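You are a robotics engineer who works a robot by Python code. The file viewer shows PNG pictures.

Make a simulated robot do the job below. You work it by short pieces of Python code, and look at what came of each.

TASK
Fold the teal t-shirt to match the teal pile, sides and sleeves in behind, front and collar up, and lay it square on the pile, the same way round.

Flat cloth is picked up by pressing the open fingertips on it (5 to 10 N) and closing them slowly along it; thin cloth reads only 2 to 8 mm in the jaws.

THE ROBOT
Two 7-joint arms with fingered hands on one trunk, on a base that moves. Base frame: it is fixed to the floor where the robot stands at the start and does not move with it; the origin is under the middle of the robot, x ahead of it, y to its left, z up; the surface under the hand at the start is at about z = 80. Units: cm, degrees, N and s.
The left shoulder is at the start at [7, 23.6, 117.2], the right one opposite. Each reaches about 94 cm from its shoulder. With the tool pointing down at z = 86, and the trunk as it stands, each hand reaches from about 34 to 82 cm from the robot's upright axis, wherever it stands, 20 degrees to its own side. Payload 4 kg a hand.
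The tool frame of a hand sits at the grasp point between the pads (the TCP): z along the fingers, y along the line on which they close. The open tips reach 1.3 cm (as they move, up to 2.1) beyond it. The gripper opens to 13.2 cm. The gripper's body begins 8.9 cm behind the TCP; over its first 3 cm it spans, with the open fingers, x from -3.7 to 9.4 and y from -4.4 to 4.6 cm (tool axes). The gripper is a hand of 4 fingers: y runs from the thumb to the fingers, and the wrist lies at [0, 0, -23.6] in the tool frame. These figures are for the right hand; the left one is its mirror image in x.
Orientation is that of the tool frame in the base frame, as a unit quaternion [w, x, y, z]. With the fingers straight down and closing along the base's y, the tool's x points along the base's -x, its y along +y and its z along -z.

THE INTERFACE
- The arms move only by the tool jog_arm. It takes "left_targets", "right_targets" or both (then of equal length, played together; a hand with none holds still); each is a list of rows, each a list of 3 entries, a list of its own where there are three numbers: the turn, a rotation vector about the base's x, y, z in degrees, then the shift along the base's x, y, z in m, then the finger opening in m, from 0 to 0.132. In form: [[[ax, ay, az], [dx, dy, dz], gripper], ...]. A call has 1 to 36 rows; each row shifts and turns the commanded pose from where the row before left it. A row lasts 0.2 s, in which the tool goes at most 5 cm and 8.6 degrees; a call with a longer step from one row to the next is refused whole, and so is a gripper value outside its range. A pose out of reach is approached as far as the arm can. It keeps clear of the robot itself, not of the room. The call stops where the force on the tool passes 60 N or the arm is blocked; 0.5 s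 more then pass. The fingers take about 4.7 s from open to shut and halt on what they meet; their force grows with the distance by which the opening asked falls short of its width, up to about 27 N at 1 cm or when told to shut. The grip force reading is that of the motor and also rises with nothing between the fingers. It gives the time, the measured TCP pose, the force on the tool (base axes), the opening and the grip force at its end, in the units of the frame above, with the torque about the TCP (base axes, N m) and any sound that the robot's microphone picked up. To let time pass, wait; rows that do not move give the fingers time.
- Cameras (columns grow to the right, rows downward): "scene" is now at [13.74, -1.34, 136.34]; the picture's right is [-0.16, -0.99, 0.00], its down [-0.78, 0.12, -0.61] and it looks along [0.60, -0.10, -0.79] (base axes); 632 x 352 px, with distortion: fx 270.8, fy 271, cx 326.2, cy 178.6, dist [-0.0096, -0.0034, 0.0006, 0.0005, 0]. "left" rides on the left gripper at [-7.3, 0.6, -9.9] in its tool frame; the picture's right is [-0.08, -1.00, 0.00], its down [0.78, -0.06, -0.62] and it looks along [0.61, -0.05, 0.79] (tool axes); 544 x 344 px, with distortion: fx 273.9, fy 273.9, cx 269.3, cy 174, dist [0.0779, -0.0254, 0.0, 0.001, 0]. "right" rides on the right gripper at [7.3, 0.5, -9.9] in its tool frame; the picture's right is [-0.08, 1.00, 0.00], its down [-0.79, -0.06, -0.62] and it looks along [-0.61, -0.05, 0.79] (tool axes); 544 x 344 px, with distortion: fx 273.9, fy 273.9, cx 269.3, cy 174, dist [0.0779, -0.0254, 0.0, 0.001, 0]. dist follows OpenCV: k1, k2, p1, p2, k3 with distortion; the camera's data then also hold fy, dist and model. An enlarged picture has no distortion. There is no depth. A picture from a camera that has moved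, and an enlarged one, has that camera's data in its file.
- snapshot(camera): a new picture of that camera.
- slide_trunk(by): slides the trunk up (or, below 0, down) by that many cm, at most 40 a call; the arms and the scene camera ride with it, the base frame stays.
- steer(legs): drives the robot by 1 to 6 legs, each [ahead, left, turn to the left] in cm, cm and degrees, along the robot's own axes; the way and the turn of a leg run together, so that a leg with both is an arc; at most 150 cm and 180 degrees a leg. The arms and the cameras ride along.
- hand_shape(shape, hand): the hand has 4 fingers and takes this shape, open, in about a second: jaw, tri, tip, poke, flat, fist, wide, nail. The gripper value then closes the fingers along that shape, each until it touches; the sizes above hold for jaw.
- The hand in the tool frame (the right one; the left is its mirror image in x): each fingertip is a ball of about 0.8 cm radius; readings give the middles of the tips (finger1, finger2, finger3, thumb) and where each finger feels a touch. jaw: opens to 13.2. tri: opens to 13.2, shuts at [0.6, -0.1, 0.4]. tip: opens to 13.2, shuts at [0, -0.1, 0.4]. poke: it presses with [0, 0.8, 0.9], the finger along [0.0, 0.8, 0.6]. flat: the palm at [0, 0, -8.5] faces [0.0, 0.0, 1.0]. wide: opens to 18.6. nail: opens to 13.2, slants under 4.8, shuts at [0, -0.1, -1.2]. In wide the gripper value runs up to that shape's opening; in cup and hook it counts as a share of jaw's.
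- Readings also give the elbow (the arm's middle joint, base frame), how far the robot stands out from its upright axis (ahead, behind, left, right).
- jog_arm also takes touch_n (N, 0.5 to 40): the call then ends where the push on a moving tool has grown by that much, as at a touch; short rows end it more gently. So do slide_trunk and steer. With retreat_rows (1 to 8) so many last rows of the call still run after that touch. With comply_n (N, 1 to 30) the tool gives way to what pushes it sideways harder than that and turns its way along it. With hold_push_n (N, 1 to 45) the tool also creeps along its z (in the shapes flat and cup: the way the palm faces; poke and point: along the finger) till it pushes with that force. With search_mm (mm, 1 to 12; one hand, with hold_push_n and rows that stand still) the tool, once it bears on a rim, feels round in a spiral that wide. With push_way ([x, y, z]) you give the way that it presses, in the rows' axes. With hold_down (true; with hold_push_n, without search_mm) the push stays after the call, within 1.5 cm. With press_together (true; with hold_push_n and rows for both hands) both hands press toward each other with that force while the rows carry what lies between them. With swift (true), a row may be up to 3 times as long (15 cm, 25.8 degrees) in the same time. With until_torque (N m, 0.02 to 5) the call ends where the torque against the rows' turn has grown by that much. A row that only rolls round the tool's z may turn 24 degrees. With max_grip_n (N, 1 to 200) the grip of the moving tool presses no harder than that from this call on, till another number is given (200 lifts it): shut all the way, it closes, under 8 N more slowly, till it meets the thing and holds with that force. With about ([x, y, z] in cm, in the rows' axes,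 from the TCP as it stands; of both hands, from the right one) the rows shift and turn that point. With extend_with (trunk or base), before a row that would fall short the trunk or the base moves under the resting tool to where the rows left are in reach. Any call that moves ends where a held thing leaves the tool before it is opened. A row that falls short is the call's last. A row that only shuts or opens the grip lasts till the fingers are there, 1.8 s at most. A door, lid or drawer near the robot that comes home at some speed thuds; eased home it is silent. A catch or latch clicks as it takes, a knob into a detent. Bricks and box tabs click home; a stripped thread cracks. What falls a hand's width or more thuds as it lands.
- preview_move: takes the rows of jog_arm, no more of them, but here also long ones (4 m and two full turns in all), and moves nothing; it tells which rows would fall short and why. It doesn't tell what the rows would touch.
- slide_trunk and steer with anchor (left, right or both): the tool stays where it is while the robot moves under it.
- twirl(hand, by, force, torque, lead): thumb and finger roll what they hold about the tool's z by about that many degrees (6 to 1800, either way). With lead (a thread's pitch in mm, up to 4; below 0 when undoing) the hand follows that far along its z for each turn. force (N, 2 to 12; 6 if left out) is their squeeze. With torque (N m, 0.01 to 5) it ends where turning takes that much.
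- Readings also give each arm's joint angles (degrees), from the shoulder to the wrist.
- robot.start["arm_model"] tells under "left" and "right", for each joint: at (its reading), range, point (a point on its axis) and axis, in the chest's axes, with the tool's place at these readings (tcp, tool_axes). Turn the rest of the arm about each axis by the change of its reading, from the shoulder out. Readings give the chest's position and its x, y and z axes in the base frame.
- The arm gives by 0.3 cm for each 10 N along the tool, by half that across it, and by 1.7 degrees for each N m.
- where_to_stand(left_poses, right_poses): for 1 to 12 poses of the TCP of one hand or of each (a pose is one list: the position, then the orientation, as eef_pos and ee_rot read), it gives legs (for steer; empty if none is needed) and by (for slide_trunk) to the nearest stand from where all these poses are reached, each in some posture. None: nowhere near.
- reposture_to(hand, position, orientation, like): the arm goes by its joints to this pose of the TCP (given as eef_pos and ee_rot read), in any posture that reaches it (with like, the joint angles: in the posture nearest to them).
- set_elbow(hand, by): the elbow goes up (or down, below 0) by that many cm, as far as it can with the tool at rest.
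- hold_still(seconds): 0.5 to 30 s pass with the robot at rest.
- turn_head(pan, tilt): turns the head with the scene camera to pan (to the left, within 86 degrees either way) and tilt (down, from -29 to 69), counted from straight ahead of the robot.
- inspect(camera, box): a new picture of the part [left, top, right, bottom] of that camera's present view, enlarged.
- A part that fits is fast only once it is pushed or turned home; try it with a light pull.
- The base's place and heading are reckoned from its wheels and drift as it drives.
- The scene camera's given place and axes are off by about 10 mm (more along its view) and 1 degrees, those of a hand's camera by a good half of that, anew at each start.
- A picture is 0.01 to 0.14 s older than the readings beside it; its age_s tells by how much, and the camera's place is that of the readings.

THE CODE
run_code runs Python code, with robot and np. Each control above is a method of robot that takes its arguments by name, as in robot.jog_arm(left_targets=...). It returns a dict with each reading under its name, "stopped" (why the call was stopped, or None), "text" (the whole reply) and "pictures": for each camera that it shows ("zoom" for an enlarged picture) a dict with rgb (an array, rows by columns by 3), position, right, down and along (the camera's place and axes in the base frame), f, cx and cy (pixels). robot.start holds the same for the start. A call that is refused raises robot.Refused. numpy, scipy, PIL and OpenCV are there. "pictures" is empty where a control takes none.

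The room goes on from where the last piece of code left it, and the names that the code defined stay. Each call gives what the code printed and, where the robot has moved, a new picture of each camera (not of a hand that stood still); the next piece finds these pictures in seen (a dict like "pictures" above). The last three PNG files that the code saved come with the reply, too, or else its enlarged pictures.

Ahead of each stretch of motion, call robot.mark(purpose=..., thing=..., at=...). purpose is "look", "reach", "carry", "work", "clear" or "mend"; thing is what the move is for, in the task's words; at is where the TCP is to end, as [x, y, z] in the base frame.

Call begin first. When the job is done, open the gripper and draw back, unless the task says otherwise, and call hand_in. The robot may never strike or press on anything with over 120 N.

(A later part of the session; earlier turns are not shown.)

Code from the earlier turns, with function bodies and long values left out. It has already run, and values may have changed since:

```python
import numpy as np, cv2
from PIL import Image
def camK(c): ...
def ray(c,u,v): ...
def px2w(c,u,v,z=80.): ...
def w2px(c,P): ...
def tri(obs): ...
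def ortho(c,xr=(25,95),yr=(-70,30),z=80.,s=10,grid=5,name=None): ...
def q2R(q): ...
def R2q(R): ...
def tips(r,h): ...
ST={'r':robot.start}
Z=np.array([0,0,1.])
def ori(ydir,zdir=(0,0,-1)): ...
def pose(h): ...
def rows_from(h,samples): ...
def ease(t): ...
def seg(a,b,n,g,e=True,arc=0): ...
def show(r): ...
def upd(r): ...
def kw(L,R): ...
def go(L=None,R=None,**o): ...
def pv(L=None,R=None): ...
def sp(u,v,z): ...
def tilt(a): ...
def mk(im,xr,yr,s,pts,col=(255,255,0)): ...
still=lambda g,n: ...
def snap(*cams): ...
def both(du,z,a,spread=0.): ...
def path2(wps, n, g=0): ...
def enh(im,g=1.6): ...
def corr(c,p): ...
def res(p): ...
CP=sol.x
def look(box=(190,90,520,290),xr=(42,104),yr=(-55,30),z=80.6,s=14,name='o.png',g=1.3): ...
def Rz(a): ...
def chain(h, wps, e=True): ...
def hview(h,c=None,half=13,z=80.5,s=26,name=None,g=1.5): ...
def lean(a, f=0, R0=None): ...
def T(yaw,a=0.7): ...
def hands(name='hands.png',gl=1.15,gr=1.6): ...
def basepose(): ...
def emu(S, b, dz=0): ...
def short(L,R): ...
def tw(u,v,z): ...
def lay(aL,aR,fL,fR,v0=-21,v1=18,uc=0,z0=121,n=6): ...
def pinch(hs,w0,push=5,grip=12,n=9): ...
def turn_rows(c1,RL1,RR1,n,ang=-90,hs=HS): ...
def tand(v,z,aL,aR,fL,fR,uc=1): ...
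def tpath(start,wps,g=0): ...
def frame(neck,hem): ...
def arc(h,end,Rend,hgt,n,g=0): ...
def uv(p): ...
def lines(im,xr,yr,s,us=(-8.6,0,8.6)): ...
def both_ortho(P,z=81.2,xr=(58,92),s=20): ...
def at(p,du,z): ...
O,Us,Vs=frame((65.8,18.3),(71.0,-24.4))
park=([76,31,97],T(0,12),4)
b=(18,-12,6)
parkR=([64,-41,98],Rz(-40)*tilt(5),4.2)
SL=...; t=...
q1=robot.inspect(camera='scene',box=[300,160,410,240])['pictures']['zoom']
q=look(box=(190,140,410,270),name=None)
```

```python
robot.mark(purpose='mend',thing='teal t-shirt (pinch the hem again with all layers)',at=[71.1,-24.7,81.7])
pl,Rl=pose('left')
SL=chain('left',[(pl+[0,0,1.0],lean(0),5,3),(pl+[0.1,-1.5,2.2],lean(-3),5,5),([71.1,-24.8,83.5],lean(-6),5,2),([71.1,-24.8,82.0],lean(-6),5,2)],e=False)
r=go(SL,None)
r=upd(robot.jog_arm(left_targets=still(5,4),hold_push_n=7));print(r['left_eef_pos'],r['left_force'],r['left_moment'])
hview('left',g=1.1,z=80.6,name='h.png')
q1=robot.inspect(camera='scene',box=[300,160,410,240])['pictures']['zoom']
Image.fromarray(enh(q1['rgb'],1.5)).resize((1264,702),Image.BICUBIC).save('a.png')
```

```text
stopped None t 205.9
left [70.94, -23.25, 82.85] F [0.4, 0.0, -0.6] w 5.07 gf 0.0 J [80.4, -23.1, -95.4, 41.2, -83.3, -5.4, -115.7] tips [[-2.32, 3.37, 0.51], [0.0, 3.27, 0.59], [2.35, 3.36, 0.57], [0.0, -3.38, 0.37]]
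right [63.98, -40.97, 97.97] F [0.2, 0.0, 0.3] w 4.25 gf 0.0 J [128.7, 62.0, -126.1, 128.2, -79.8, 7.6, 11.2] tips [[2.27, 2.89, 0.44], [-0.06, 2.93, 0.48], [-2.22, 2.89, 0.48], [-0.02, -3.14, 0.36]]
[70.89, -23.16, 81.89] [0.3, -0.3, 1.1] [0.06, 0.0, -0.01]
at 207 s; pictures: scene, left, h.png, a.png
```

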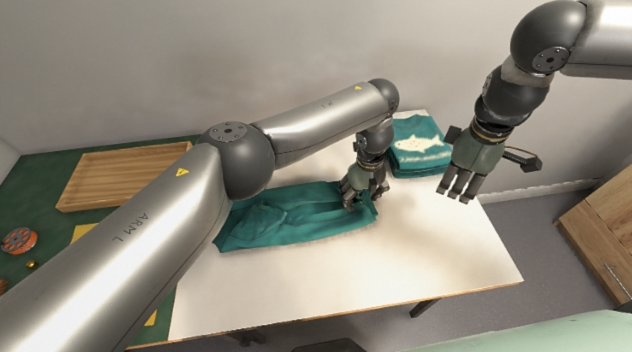

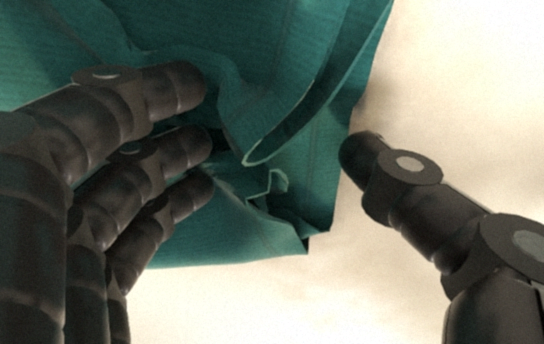

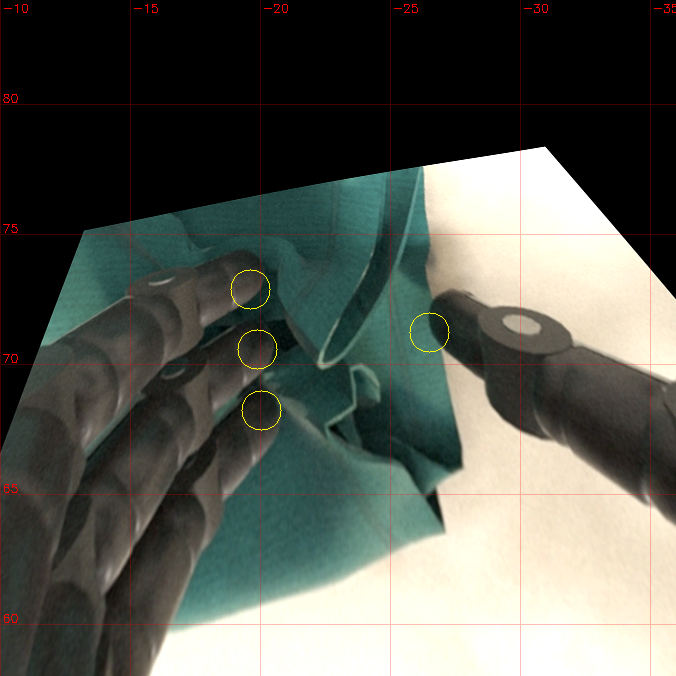

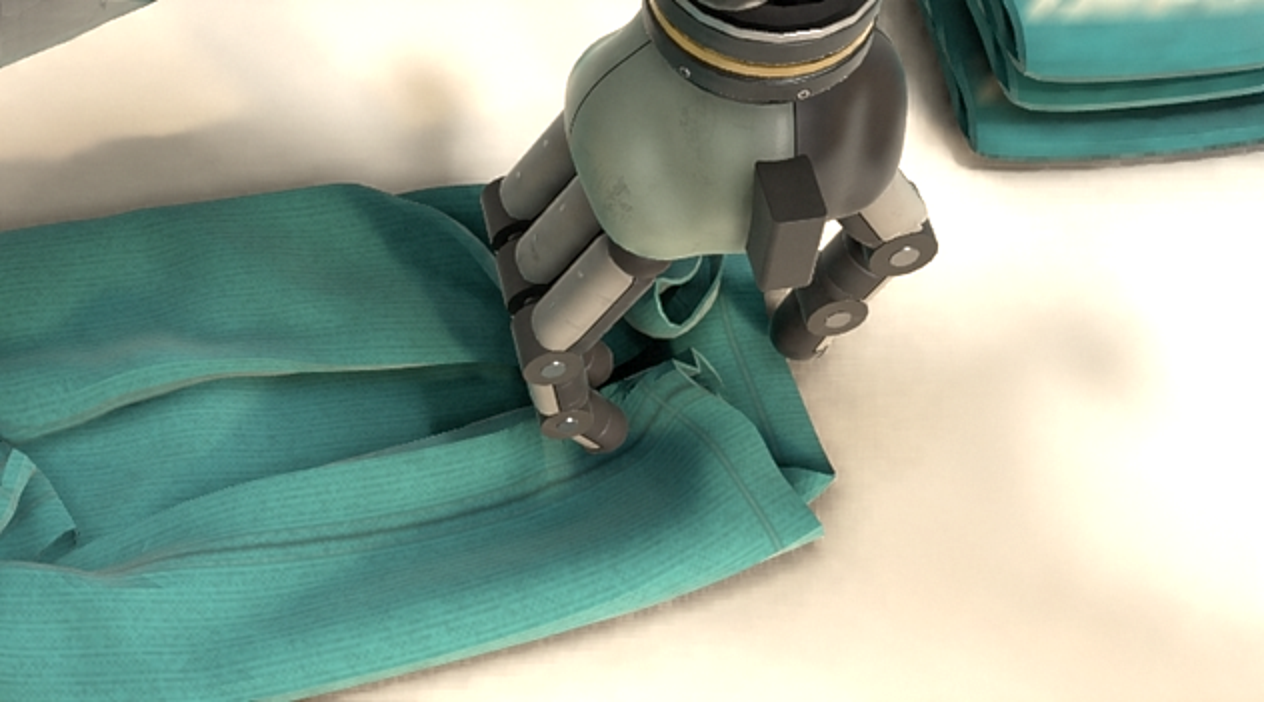

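```python
pl,Rl=pose('left');print(pl,Rl.apply([0,0,1]).round(3),tips(ST['r'],'left').round(2))
for b in [(17.87,-11.88,6.1),(19,-17,6),(20,-20,6)]:
    SL=[([70.9,-22.3,82.6],lean(-4),4),([70.9,-22.3,81.5],lean(-4),4),([68.6,-5,96],lean(20),0),([66.6,10,85],lean(40),0),([65.8,17,85],lean(0),0)]
    print(b,short(emu(SL,b),None))
```

```text
[ 70.89 -23.16  81.89] [-0.001  0.024 -1.   ] [[ 72.89 -19.63  81.46]
 [ 70.56 -19.89  81.38]
 [ 68.22 -20.04  81.4 ]
 [ 71.23 -26.51  81.44]]
(17.87, -11.88, 6.1) left: row 1, 2 (row 1: joint 2, 5 at its end; short by 0.5 cm and 2.0 degrees
(19, -17, 6) OK
(20, -20, 6) OK
at 207 s; pictures: scene
```

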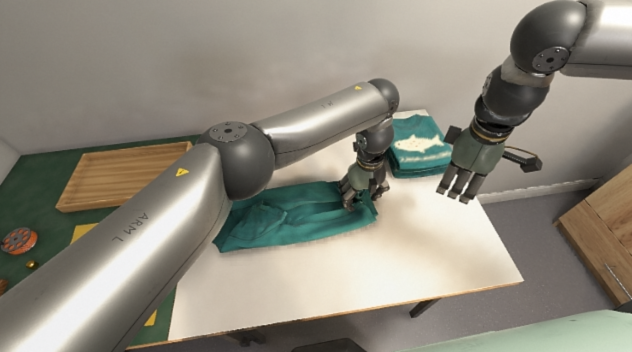

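```python
r=upd(robot.steer(legs=[[1.3,-7.3,0]],anchor='left'));print(r['robot x, y, heading'],r['left_eef_pos'])
SL=chain('left',[([70.9,-22.6,82.9],lean(-3),4.4,2),([70.9,-22.2,82.0],lean(-4),4.4,2)],e=False)
t=short(SL,None);print(t)
if t=='OK':
    r=go(SL,None)
    r=upd(robot.jog_arm(left_targets=still(4.4,5),hold_push_n=8));print(r['left_eef_pos'],r['left_force'],r['left_moment'])
    hview('left',g=1.1,z=80.6,name='h.png')
```

```text
[19.94, -19.1, 6.0] [70.85, -23.2, 81.9]
OK
stopped None t 210.8
left [70.97, -22.24, 81.98] F [0.2, -0.1, -0.2] w 4.45 gf 0.1 J [83.8, -8.1, -101.9, 67.3, -81.2, -2.8, -103.6] tips [[-2.32, 2.9, 0.41], [-0.05, 2.98, 0.54], [2.3, 3.06, 0.56], [0.0, -3.17, 0.26]]
right [66.02, -48.1, 97.97] F [0.2, -0.2, 0.2] w 4.25 gf 0.0 J [128.5, 62.1, -126.2, 128.1, -79.7, 7.3, 11.2] tips [[2.27, 2.89, 0.44], [-0.06, 2.93, 0.48], [-2.22, 2.89, 0.48], [-0.02, -3.14, 0.36]]
[70.95, -22.25, 81.64] [-1.3, -0.8, 9.1] [-0.01, -0.02, -0.01]
at 212 s; pictures: scene, right, left, h.png
```

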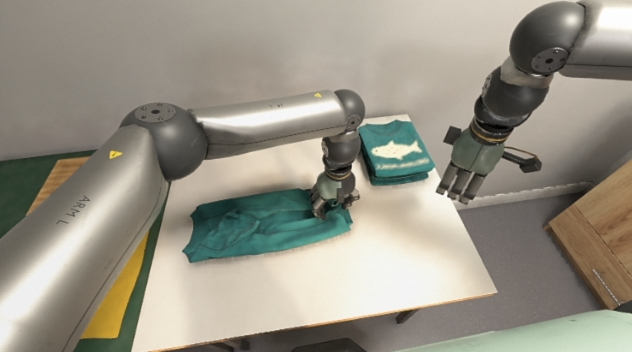

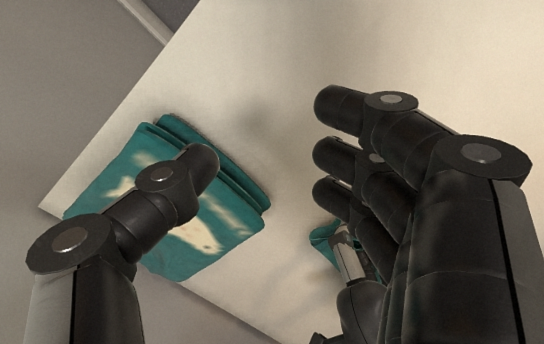

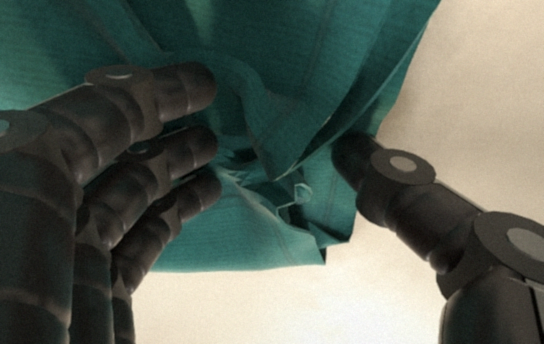

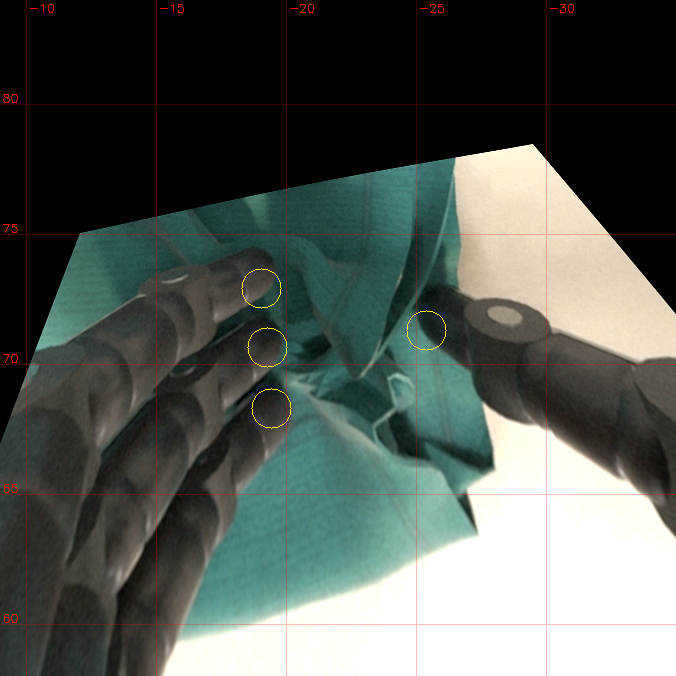

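```python
rows=[[[0,0,0],[0,0,0],float(max(0,g))/100] for g in np.linspace(4.0,0,11)]+still(0,2)
r=upd(robot.jog_arm(left_targets=rows,hold_push_n=8,max_grip_n=12));show(r)
P=hands()
q=look(box=(170,140,400,280),name=None)
Image.fromarray(ortho(q,xr=(50,90),yr=(-32,23),z=81.2,s=20)).save('o.png')
```

```text
stopped None t 215.8
left [70.95, -22.11, 81.52] F [0.6, 1.7, 9.4] w 0.95 gf 11.8 J [83.4, -8.2, -102.4, 67.0, -80.8, -3.2, -103.7] tips [[-2.25, 0.96, 0.3], [0.07, 1.21, 0.58], [2.28, 1.0, 0.3], [0.01, -0.74, 0.1]]
right [65.99, -48.09, 98.01] F [0.1, -0.2, 0.3] w 4.25 gf 0.0 J [128.5, 62.1, -126.2, 128.0, -79.7, 7.4, 11.1] tips [[2.27, 2.89, 0.44], [-0.06, 2.93, 0.48], [-2.22, 2.89, 0.48], [-0.02, -3.14, 0.36]]
at 216 s; pictures: scene, left, hands.png, o.png
```

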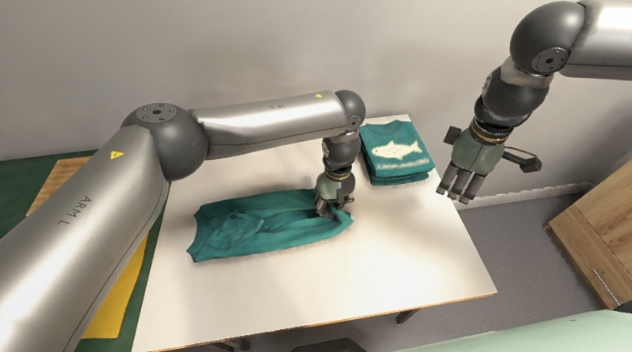

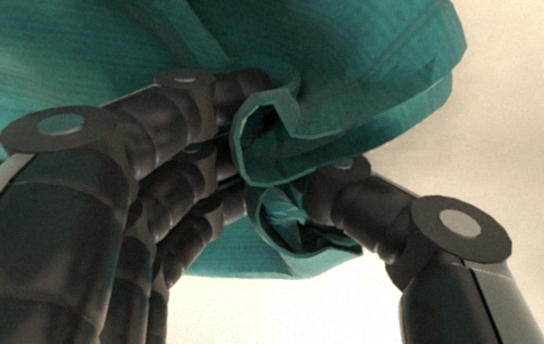

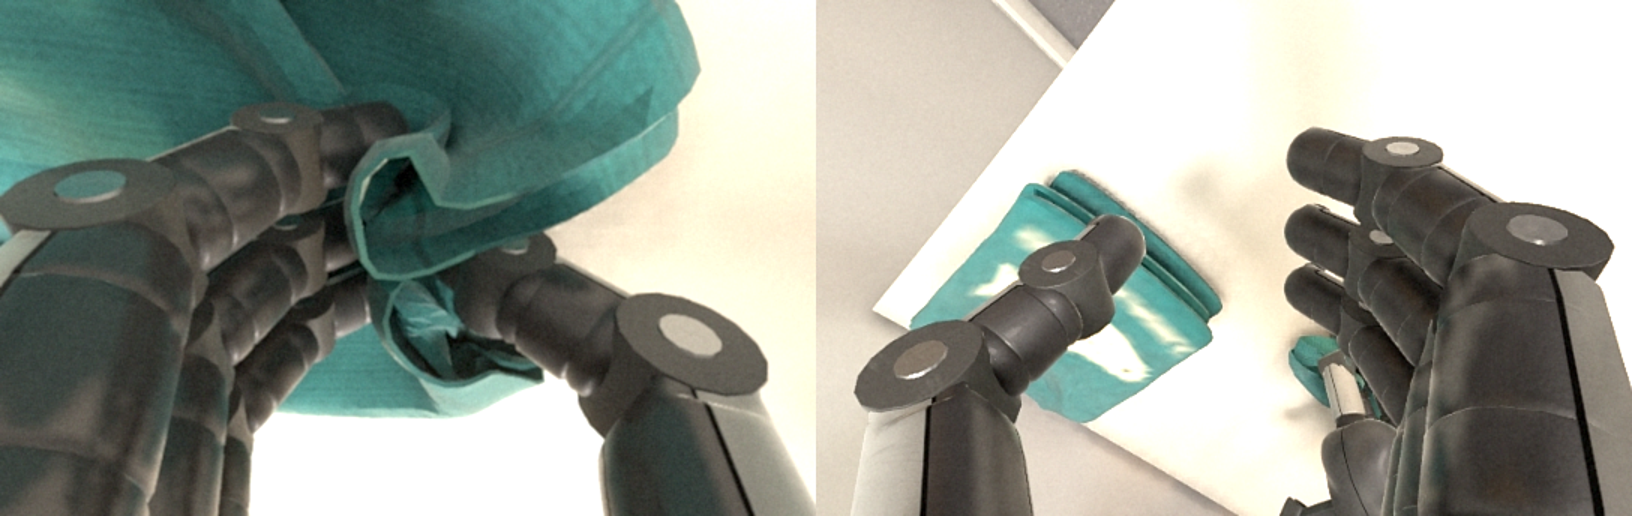

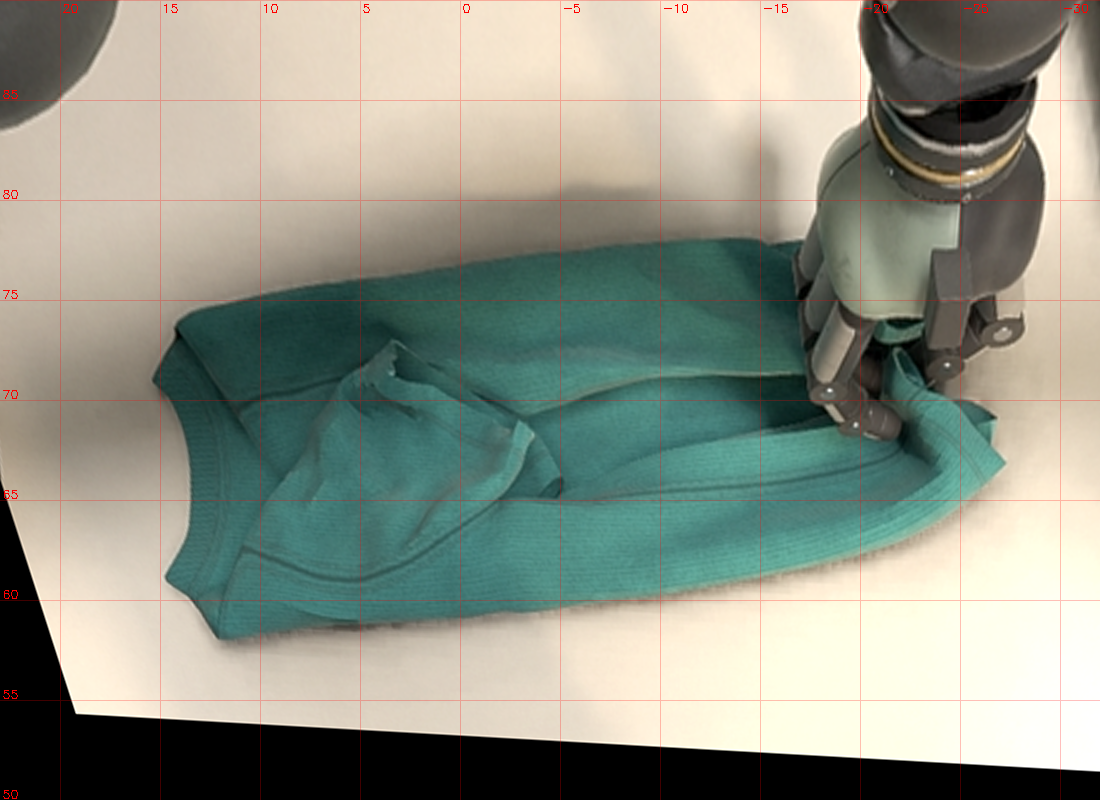

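```python
eL=np.array([67.5,4.3,85.8])
SL=arc('left',eL,lean(45),9.0,17)
t=short(SL,None);print(t)
if t=='OK':
    robot.mark(purpose='work',thing='teal t-shirt (fold the hem half up)',at=list(map(float,eL)))
    r=go(SL,None)
    P=hands()
    q=look(box=(170,140,400,280),name=None)
    Image.fromarray(ortho(q,xr=(50,90),yr=(-20,25),z=82,s=22)).save('o.png')
    Image.fromarray(q['rgb']).resize((1264,702),Image.BICUBIC).save('a.png')
```

```text
OK
stopped None t 220.3
left [67.56, 4.17, 85.41] F [1.0, 0.4, -0.6] w 0.31 gf 12.0 J [77.0, 62.3, -100.3, 100.5, -41.3, 25.7, -138.9] tips [[-2.33, 0.63, 0.27], [-0.03, 1.21, 0.63], [2.33, 0.47, 0.38], [-0.01, -0.6, 0.15]]
right [66.02, -47.98, 98.0] F [0.1, -0.3, 0.1] w 4.25 gf 0.1 J [128.8, 62.1, -126.7, 128.0, -79.4, 7.4, 10.9] tips [[2.27, 2.89, 0.44], [-0.06, 2.93, 0.48], [-2.22, 2.89, 0.48], [-0.02, -3.14, 0.36]]
at 220 s; pictures: scene, left, hands.png, o.png, a.png
```

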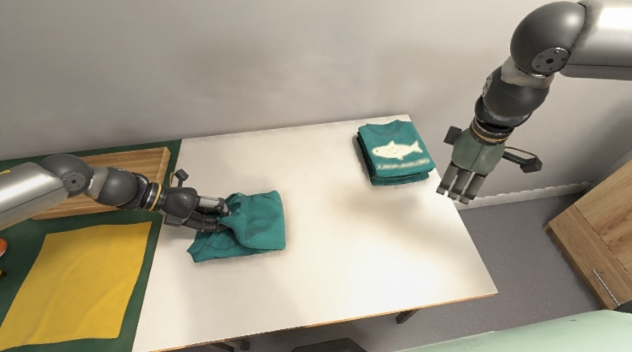

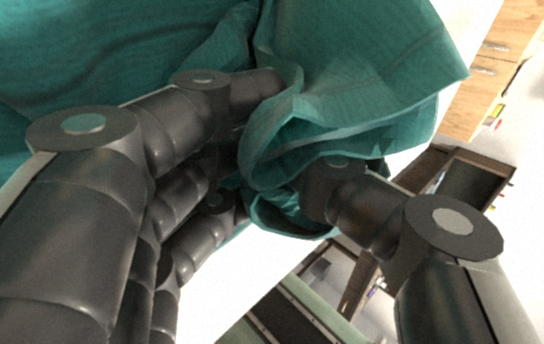

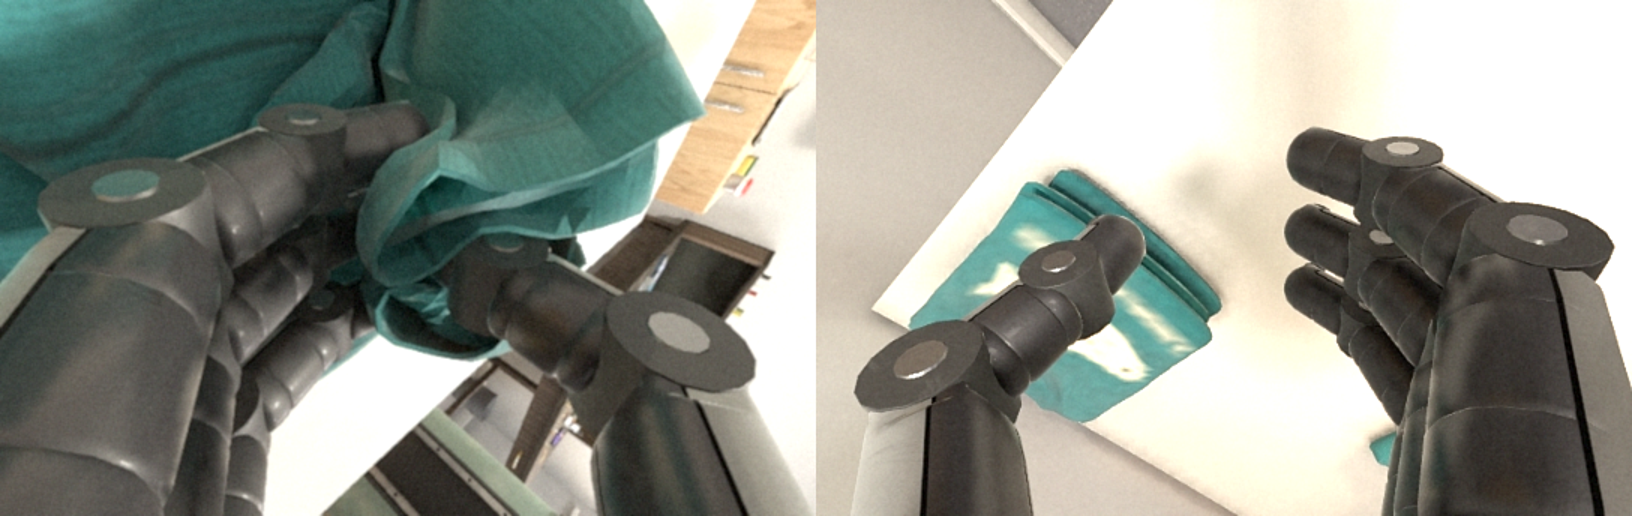

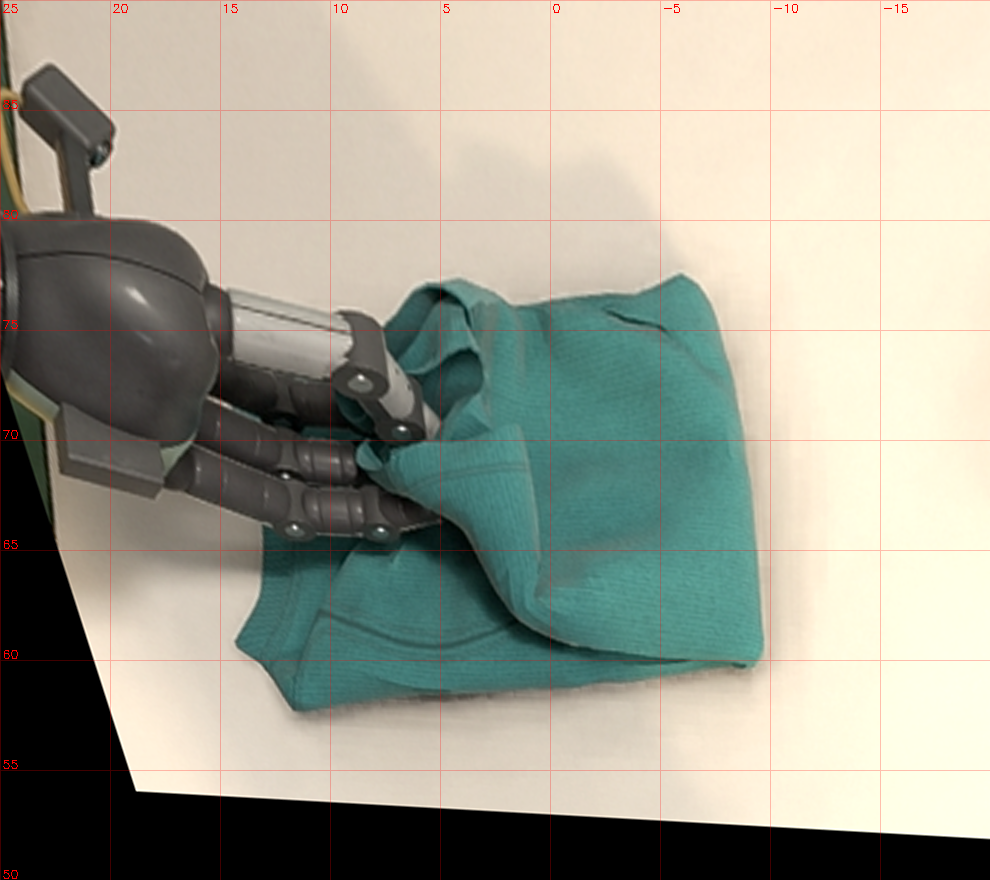

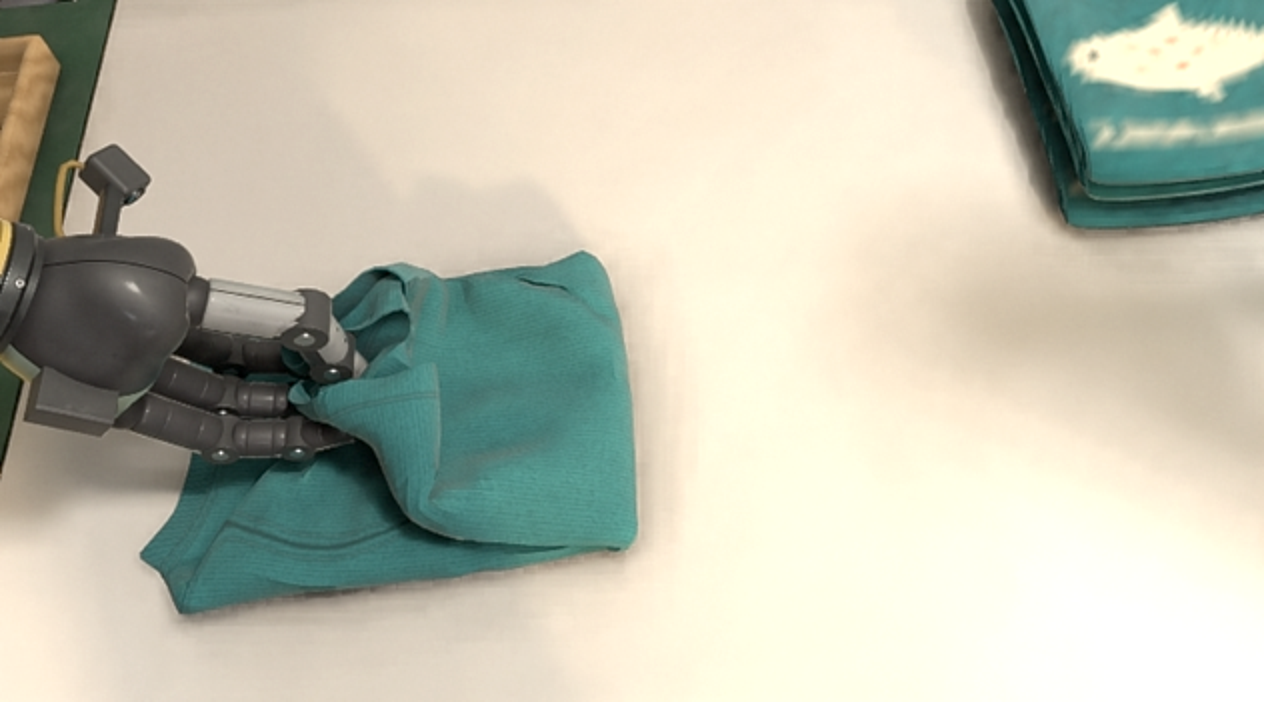

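```python
qp=corr(robot.inspect(camera='scene',box=[340,110,460,195])['pictures']['zoom'],CP)
Image.fromarray(enh(qp['rgb'],1.3)).resize((1264,702),Image.BICUBIC).save('a.png')
ortho(dict(qp,rgb=enh(qp['rgb'],1.3)),xr=(72,104),yr=(-56,-26),z=86,s=26,name='o.png')
cr=robot.snapshot(camera='right')['pictures']['right']
ortho(dict(cr,rgb=enh(cr['rgb'],1.5)),xr=(72,104),yr=(-56,-26),z=86,s=26,name='h.png')
```

```text
at 220 s; pictures: a.png, o.png, h.png
```

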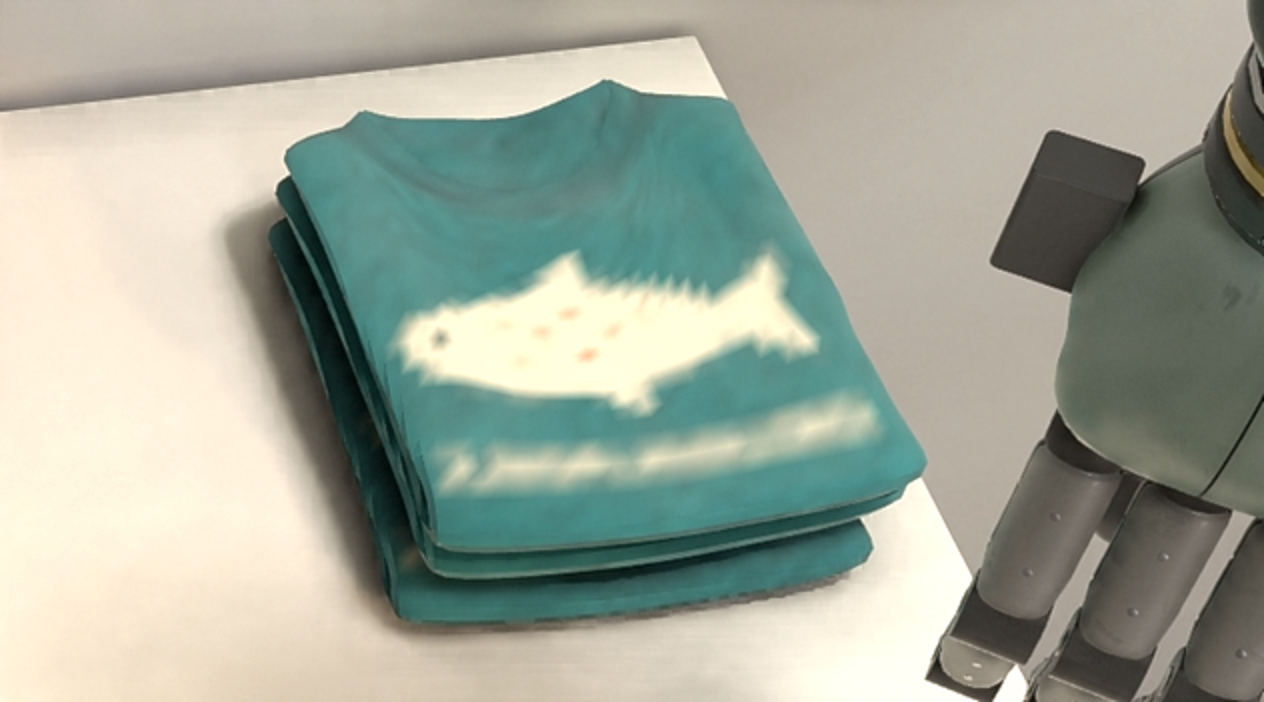

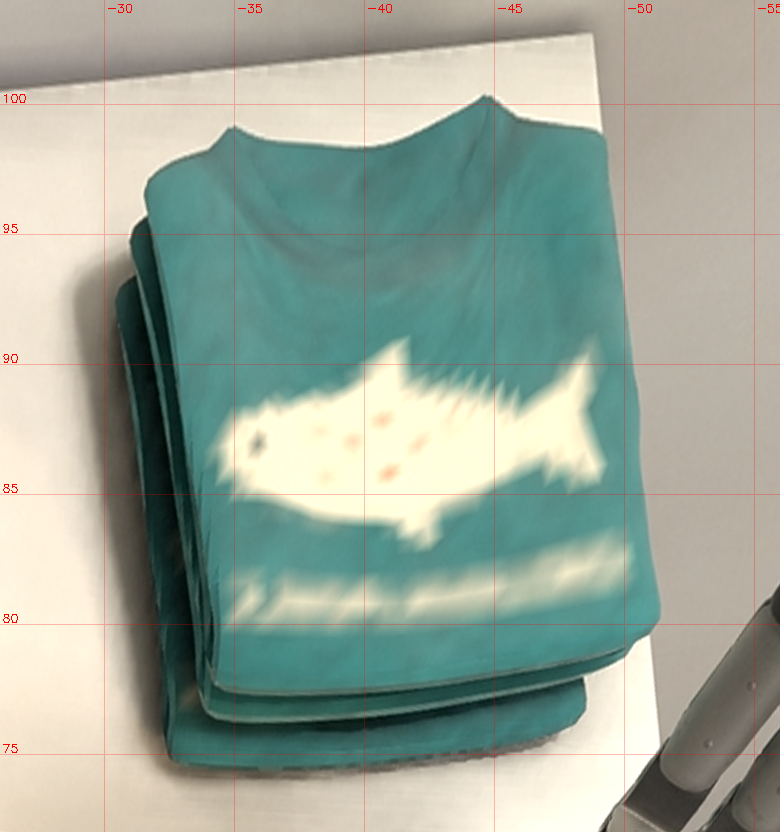

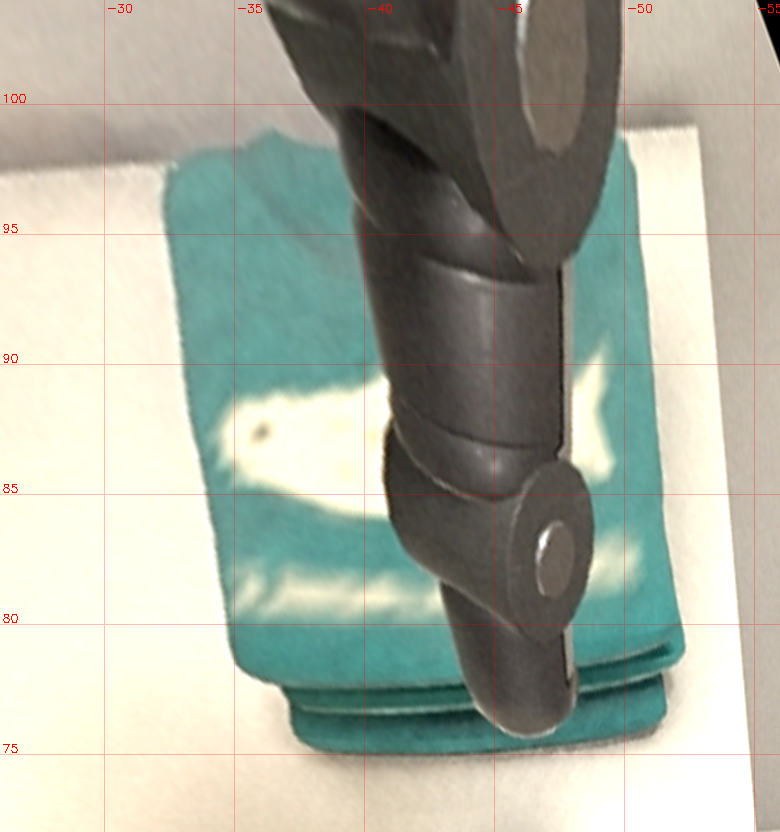

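```python
pl,Rl=pose('left')
SL=chain('left',[(pl+Vs*3.5+Us*(-0.2)+Z*0.1,Rl,0,5)])
t=short(SL,None);print(t)
if t=='OK':
    r=go(SL,None)
    q=look(box=(170,160,330,280),name=None)
    Image.fromarray(ortho(q,xr=(52,85),yr=(-15,22),z=81.3,s=26)).save('o.png')
    Image.fromarray(q['rgb']).resize((1264,702),Image.BICUBIC).save('a.png')
```

```text
OK
stopped None t 221.7
left [66.91, 7.67, 85.53] F [0.8, 0.2, -0.4] w 0.31 gf 12.0 J [77.7, 65.4, -100.8, 98.7, -43.2, 29.1, -142.8] tips [[-2.33, 0.63, 0.27], [-0.03, 1.21, 0.63], [2.33, 0.47, 0.38], [-0.01, -0.6, 0.15]]
right [66.01, -47.97, 98.01] F [0.2, -0.1, 0.1] w 4.25 gf 0.0 J [128.8, 62.1, -126.7, 128.0, -79.4, 7.4, 10.9] tips [[2.27, 2.89, 0.44], [-0.06, 2.93, 0.48], [-2.22, 2.89, 0.48], [-0.02, -3.14, 0.36]]
at 222 s; pictures: scene, left, o.png, a.png
```

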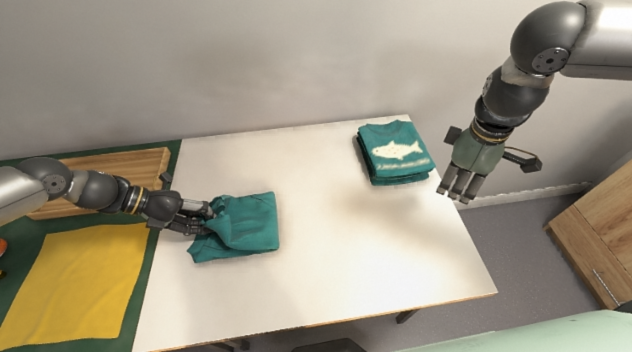

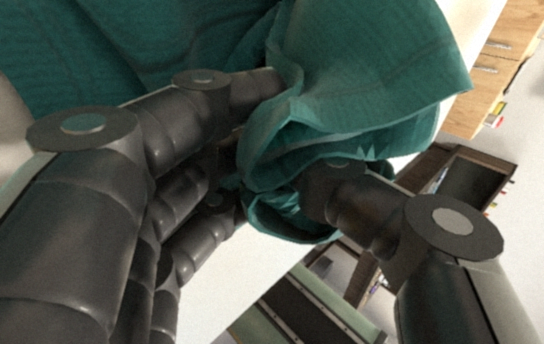

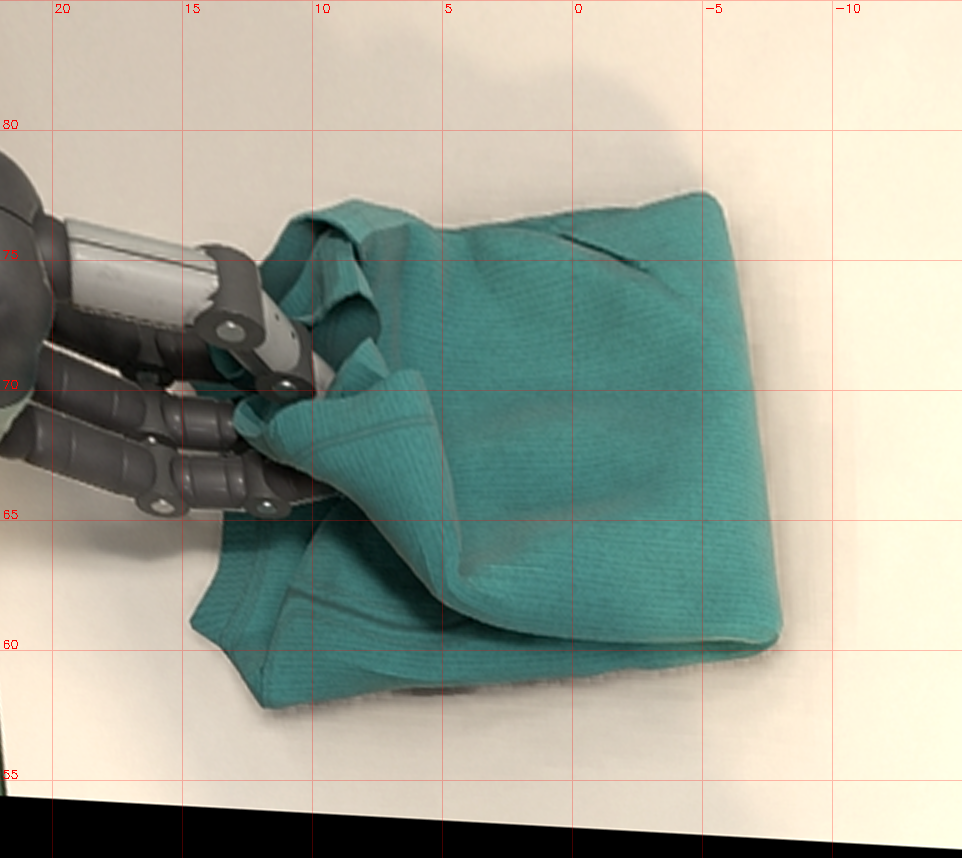

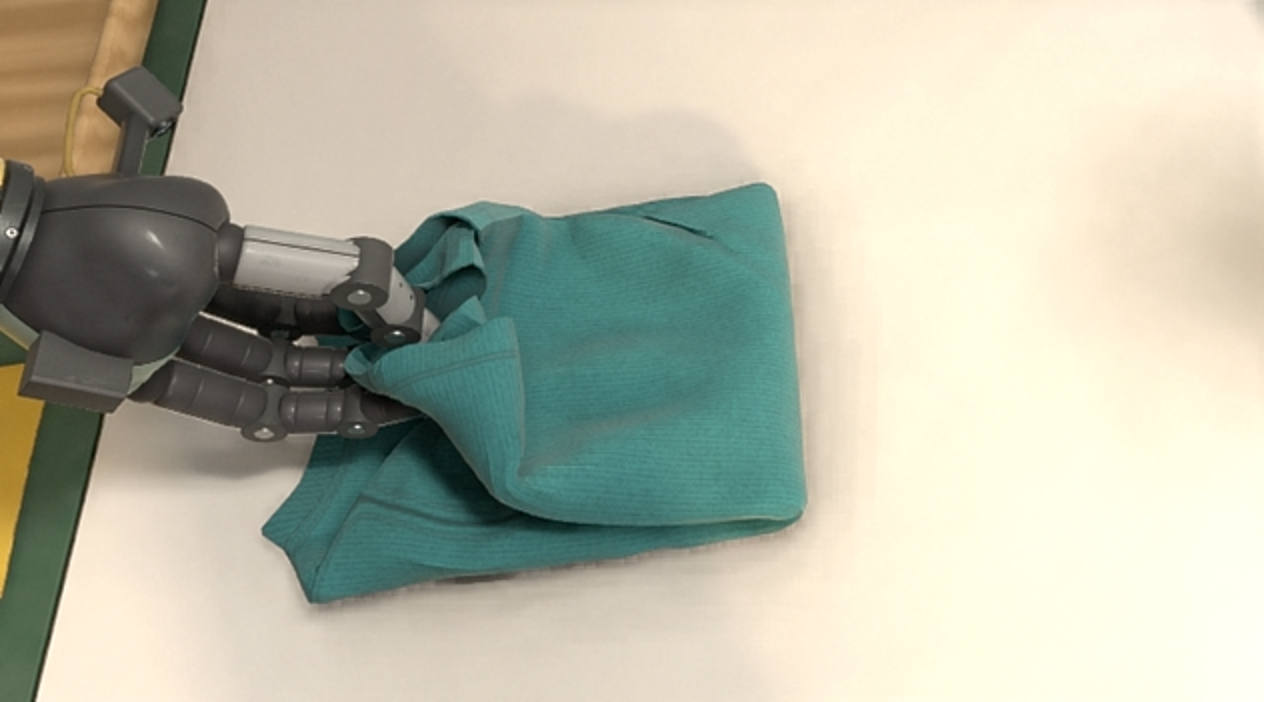

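```python
pl,Rl=pose('left')
def av(p,dv,z,du=0): q_=p+Vs*dv+Us*du;q_[2]=z;return q_
SL=chain('left',[(av(pl,.6,85.9),lean(32),5.5,4),(av(pl,1.6,86.0),lean(10),5.5,5),(av(pl,2.4,85.3),lean(-10),5.5,3)],e=False)
t=short(SL,None);print(t)
if t=='OK':
    robot.mark(purpose='clear',thing='teal t-shirt (let the hem go and smooth it)',at=list(map(float,av(pl,10,85))))
    r=go(SL,None)
    q=look(box=(170,160,330,280),name=None)
    Image.fromarray(q['rgb']).resize((1264,702),Image.BICUBIC).save('a.png')
```

```text
OK
stopped None t 224.6
left [66.65, 10.02, 85.32] F [0.3, -0.1, -0.2] w 5.37 gf 0.0 J [99.2, 36.2, -117.0, 105.7, -76.2, -2.4, -111.3] tips [[-2.28, 3.47, 0.54], [0.06, 3.52, 0.58], [2.33, 3.54, 0.46], [0.05, -3.74, 0.4]]
right [66.01, -48.0, 98.02] F [0.1, 0.0, 0.3] w 4.25 gf 0.0 J [129.0, 62.2, -126.7, 128.1, -79.6, 7.6, 11.0] tips [[2.27, 2.89, 0.44], [-0.06, 2.93, 0.48], [-2.22, 2.89, 0.48], [-0.02, -3.14, 0.36]]
at 225 s; pictures: scene, left, a.png
```

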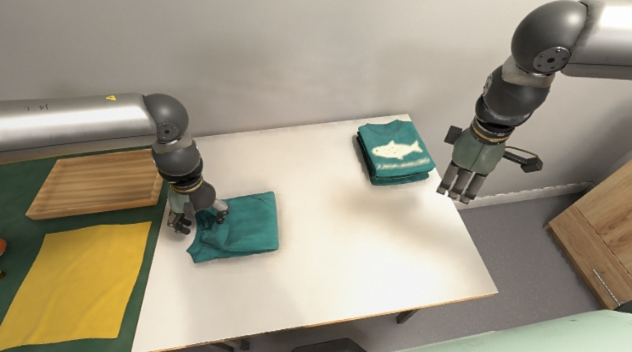

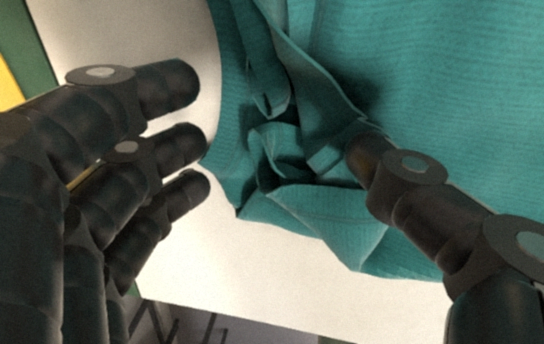

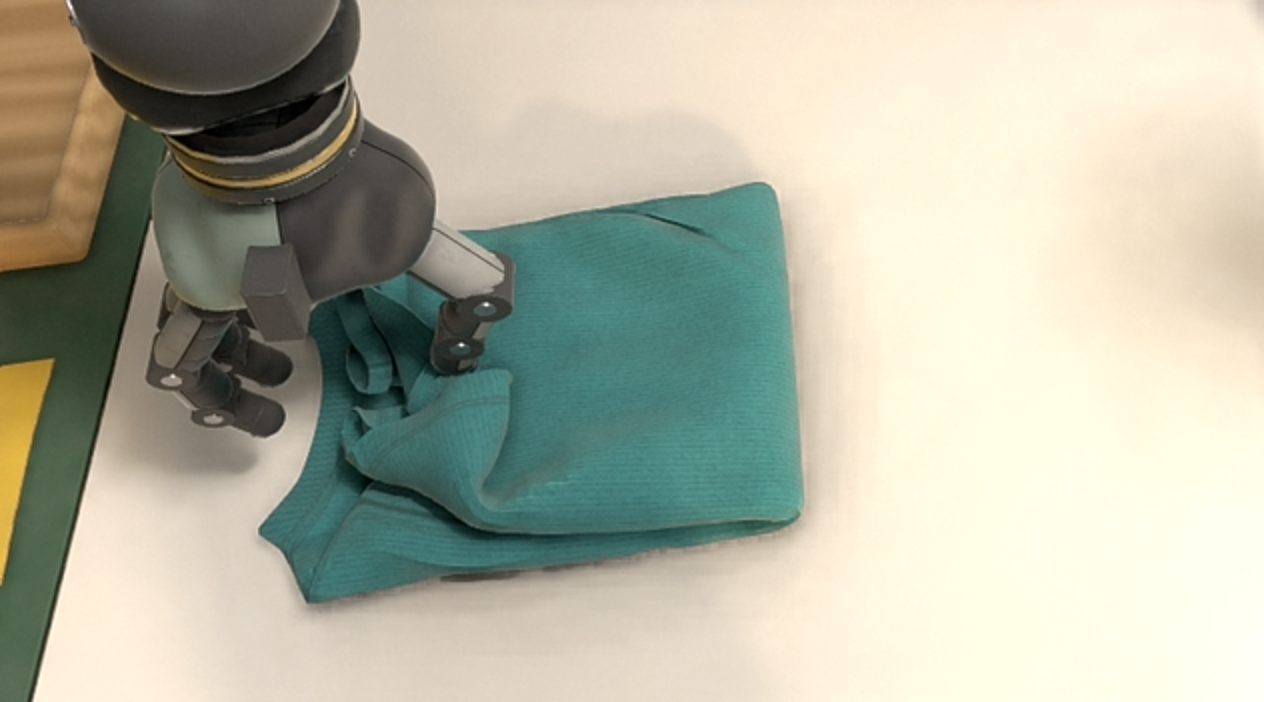

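```python
cl=robot.snapshot(camera='left')['pictures']['left']
q2=robot.inspect(camera='left',box=[190,40,450,290])['pictures']['zoom']
Image.fromarray(enh(q2['rgb'],1.5)).resize((1088,688),Image.BICUBIC).save('b.png')
print(tips(ST['r'],'left').round(1))
print('ear tip',tri([(q,255,186),(cl,388,228)]))
print('ear base',tri([(q,243,251),(cl,360,268)]))
print('neckB',tri([(q,130,265),(cl,238,216)]))
print('hem mid',tri([(q,172,222),(cl,250,160)]))
```

```text
[[68.5 13.8 85.4]
 [66.2 13.6 85.3]
 [63.9 13.3 85.5]
 [67.   6.4 84.3]]
ear tip (array([65.35731873,  3.84746709, 85.63183018]), [np.float64(0.13942257044409923), np.float64(0.13942257044409842)])
ear base (array([60.37737286,  3.70537388, 84.61653271]), [np.float64(0.448481865354581), np.float64(0.4484818653545899)])
neckB (array([60.13516823, 12.27505178, 83.36531111]), [np.float64(1.1543945922036654), np.float64(1.1543945922036767)])
hem mid (array([64.35664954, 11.41378344, 82.0981613 ]), [np.float64(0.20575397501392484), np.float64(0.20575397501392517)])
at 225 s; pictures: b.png
```

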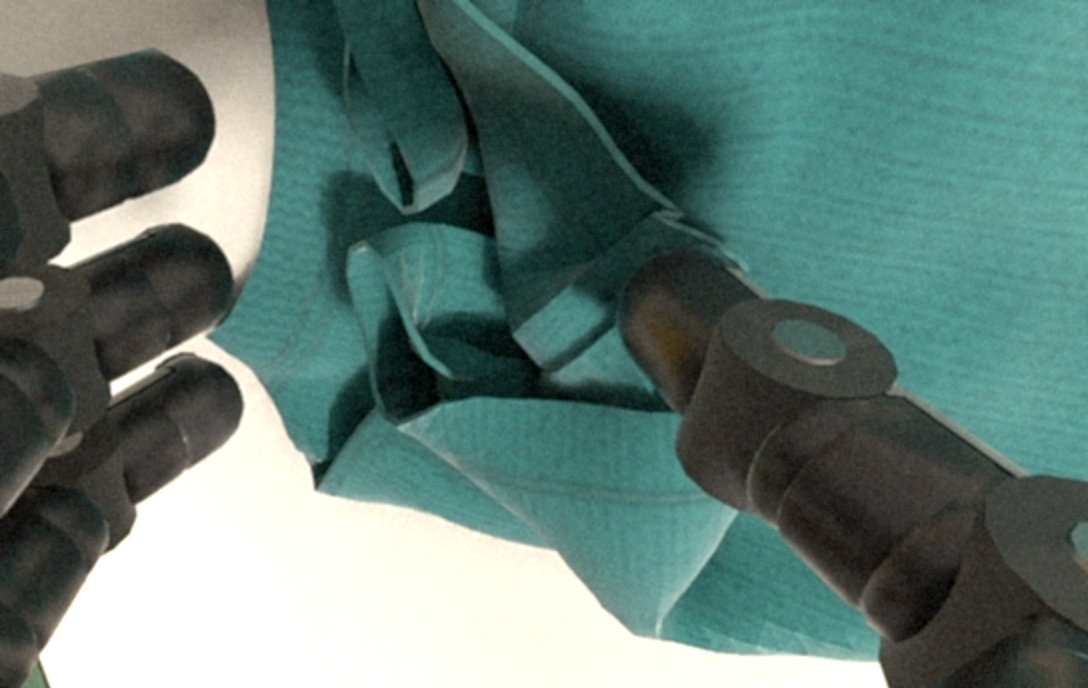

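```python
pl,Rl=pose('left');off=pl-tips(ST['r'],'left')[3]
th=lambda x,y,z:np.array([x,y,z])+off
SL=chain('left',[(th(67.8,5.5,86.3),Rl,5.5,2),(th(68.2,2.3,86),Rl,5.5,2),(th(68,2.3,83.7),Rl,5.5,2),(th(66.5,5.8,83.6),Rl,5.5,3),(th(59.3,10.3,83.2),Rl,5.5,6),(th(58.5,11.5,88),Rl,5.5,2),(th(66,14,93),lean(0),5.5,4)],e=False)
t=short(SL,None);print(t)
if t=='OK':
    r=go(SL,None)
    q=look(box=(170,160,330,280),name=None)
    Image.fromarray(q['rgb']).resize((1264,702),Image.BICUBIC).save('a.png')
    Image.fromarray(ortho(q,xr=(52,85),yr=(-15,22),z=81.3,s=26)).save('o.png')
```

```text
OK
stopped None t 229.9
left [65.66, 17.61, 93.86] F [0.1, -0.2, -0.6] w 5.41 gf 0.1 J [117.0, 53.3, -124.6, 110.2, -73.1, 10.6, -126.1] tips [[-2.28, 3.47, 0.54], [0.06, 3.52, 0.58], [2.33, 3.54, 0.46], [0.05, -3.74, 0.4]]
right [66.03, -47.99, 98.0] F [0.3, 0.0, 0.2] w 4.25 gf 0.1 J [128.9, 62.1, -126.7, 128.0, -79.5, 7.5, 11.0] tips [[2.27, 2.89, 0.44], [-0.06, 2.93, 0.48], [-2.22, 2.89, 0.48], [-0.02, -3.14, 0.36]]
at 230 s; pictures: scene, left, a.png, o.png
```

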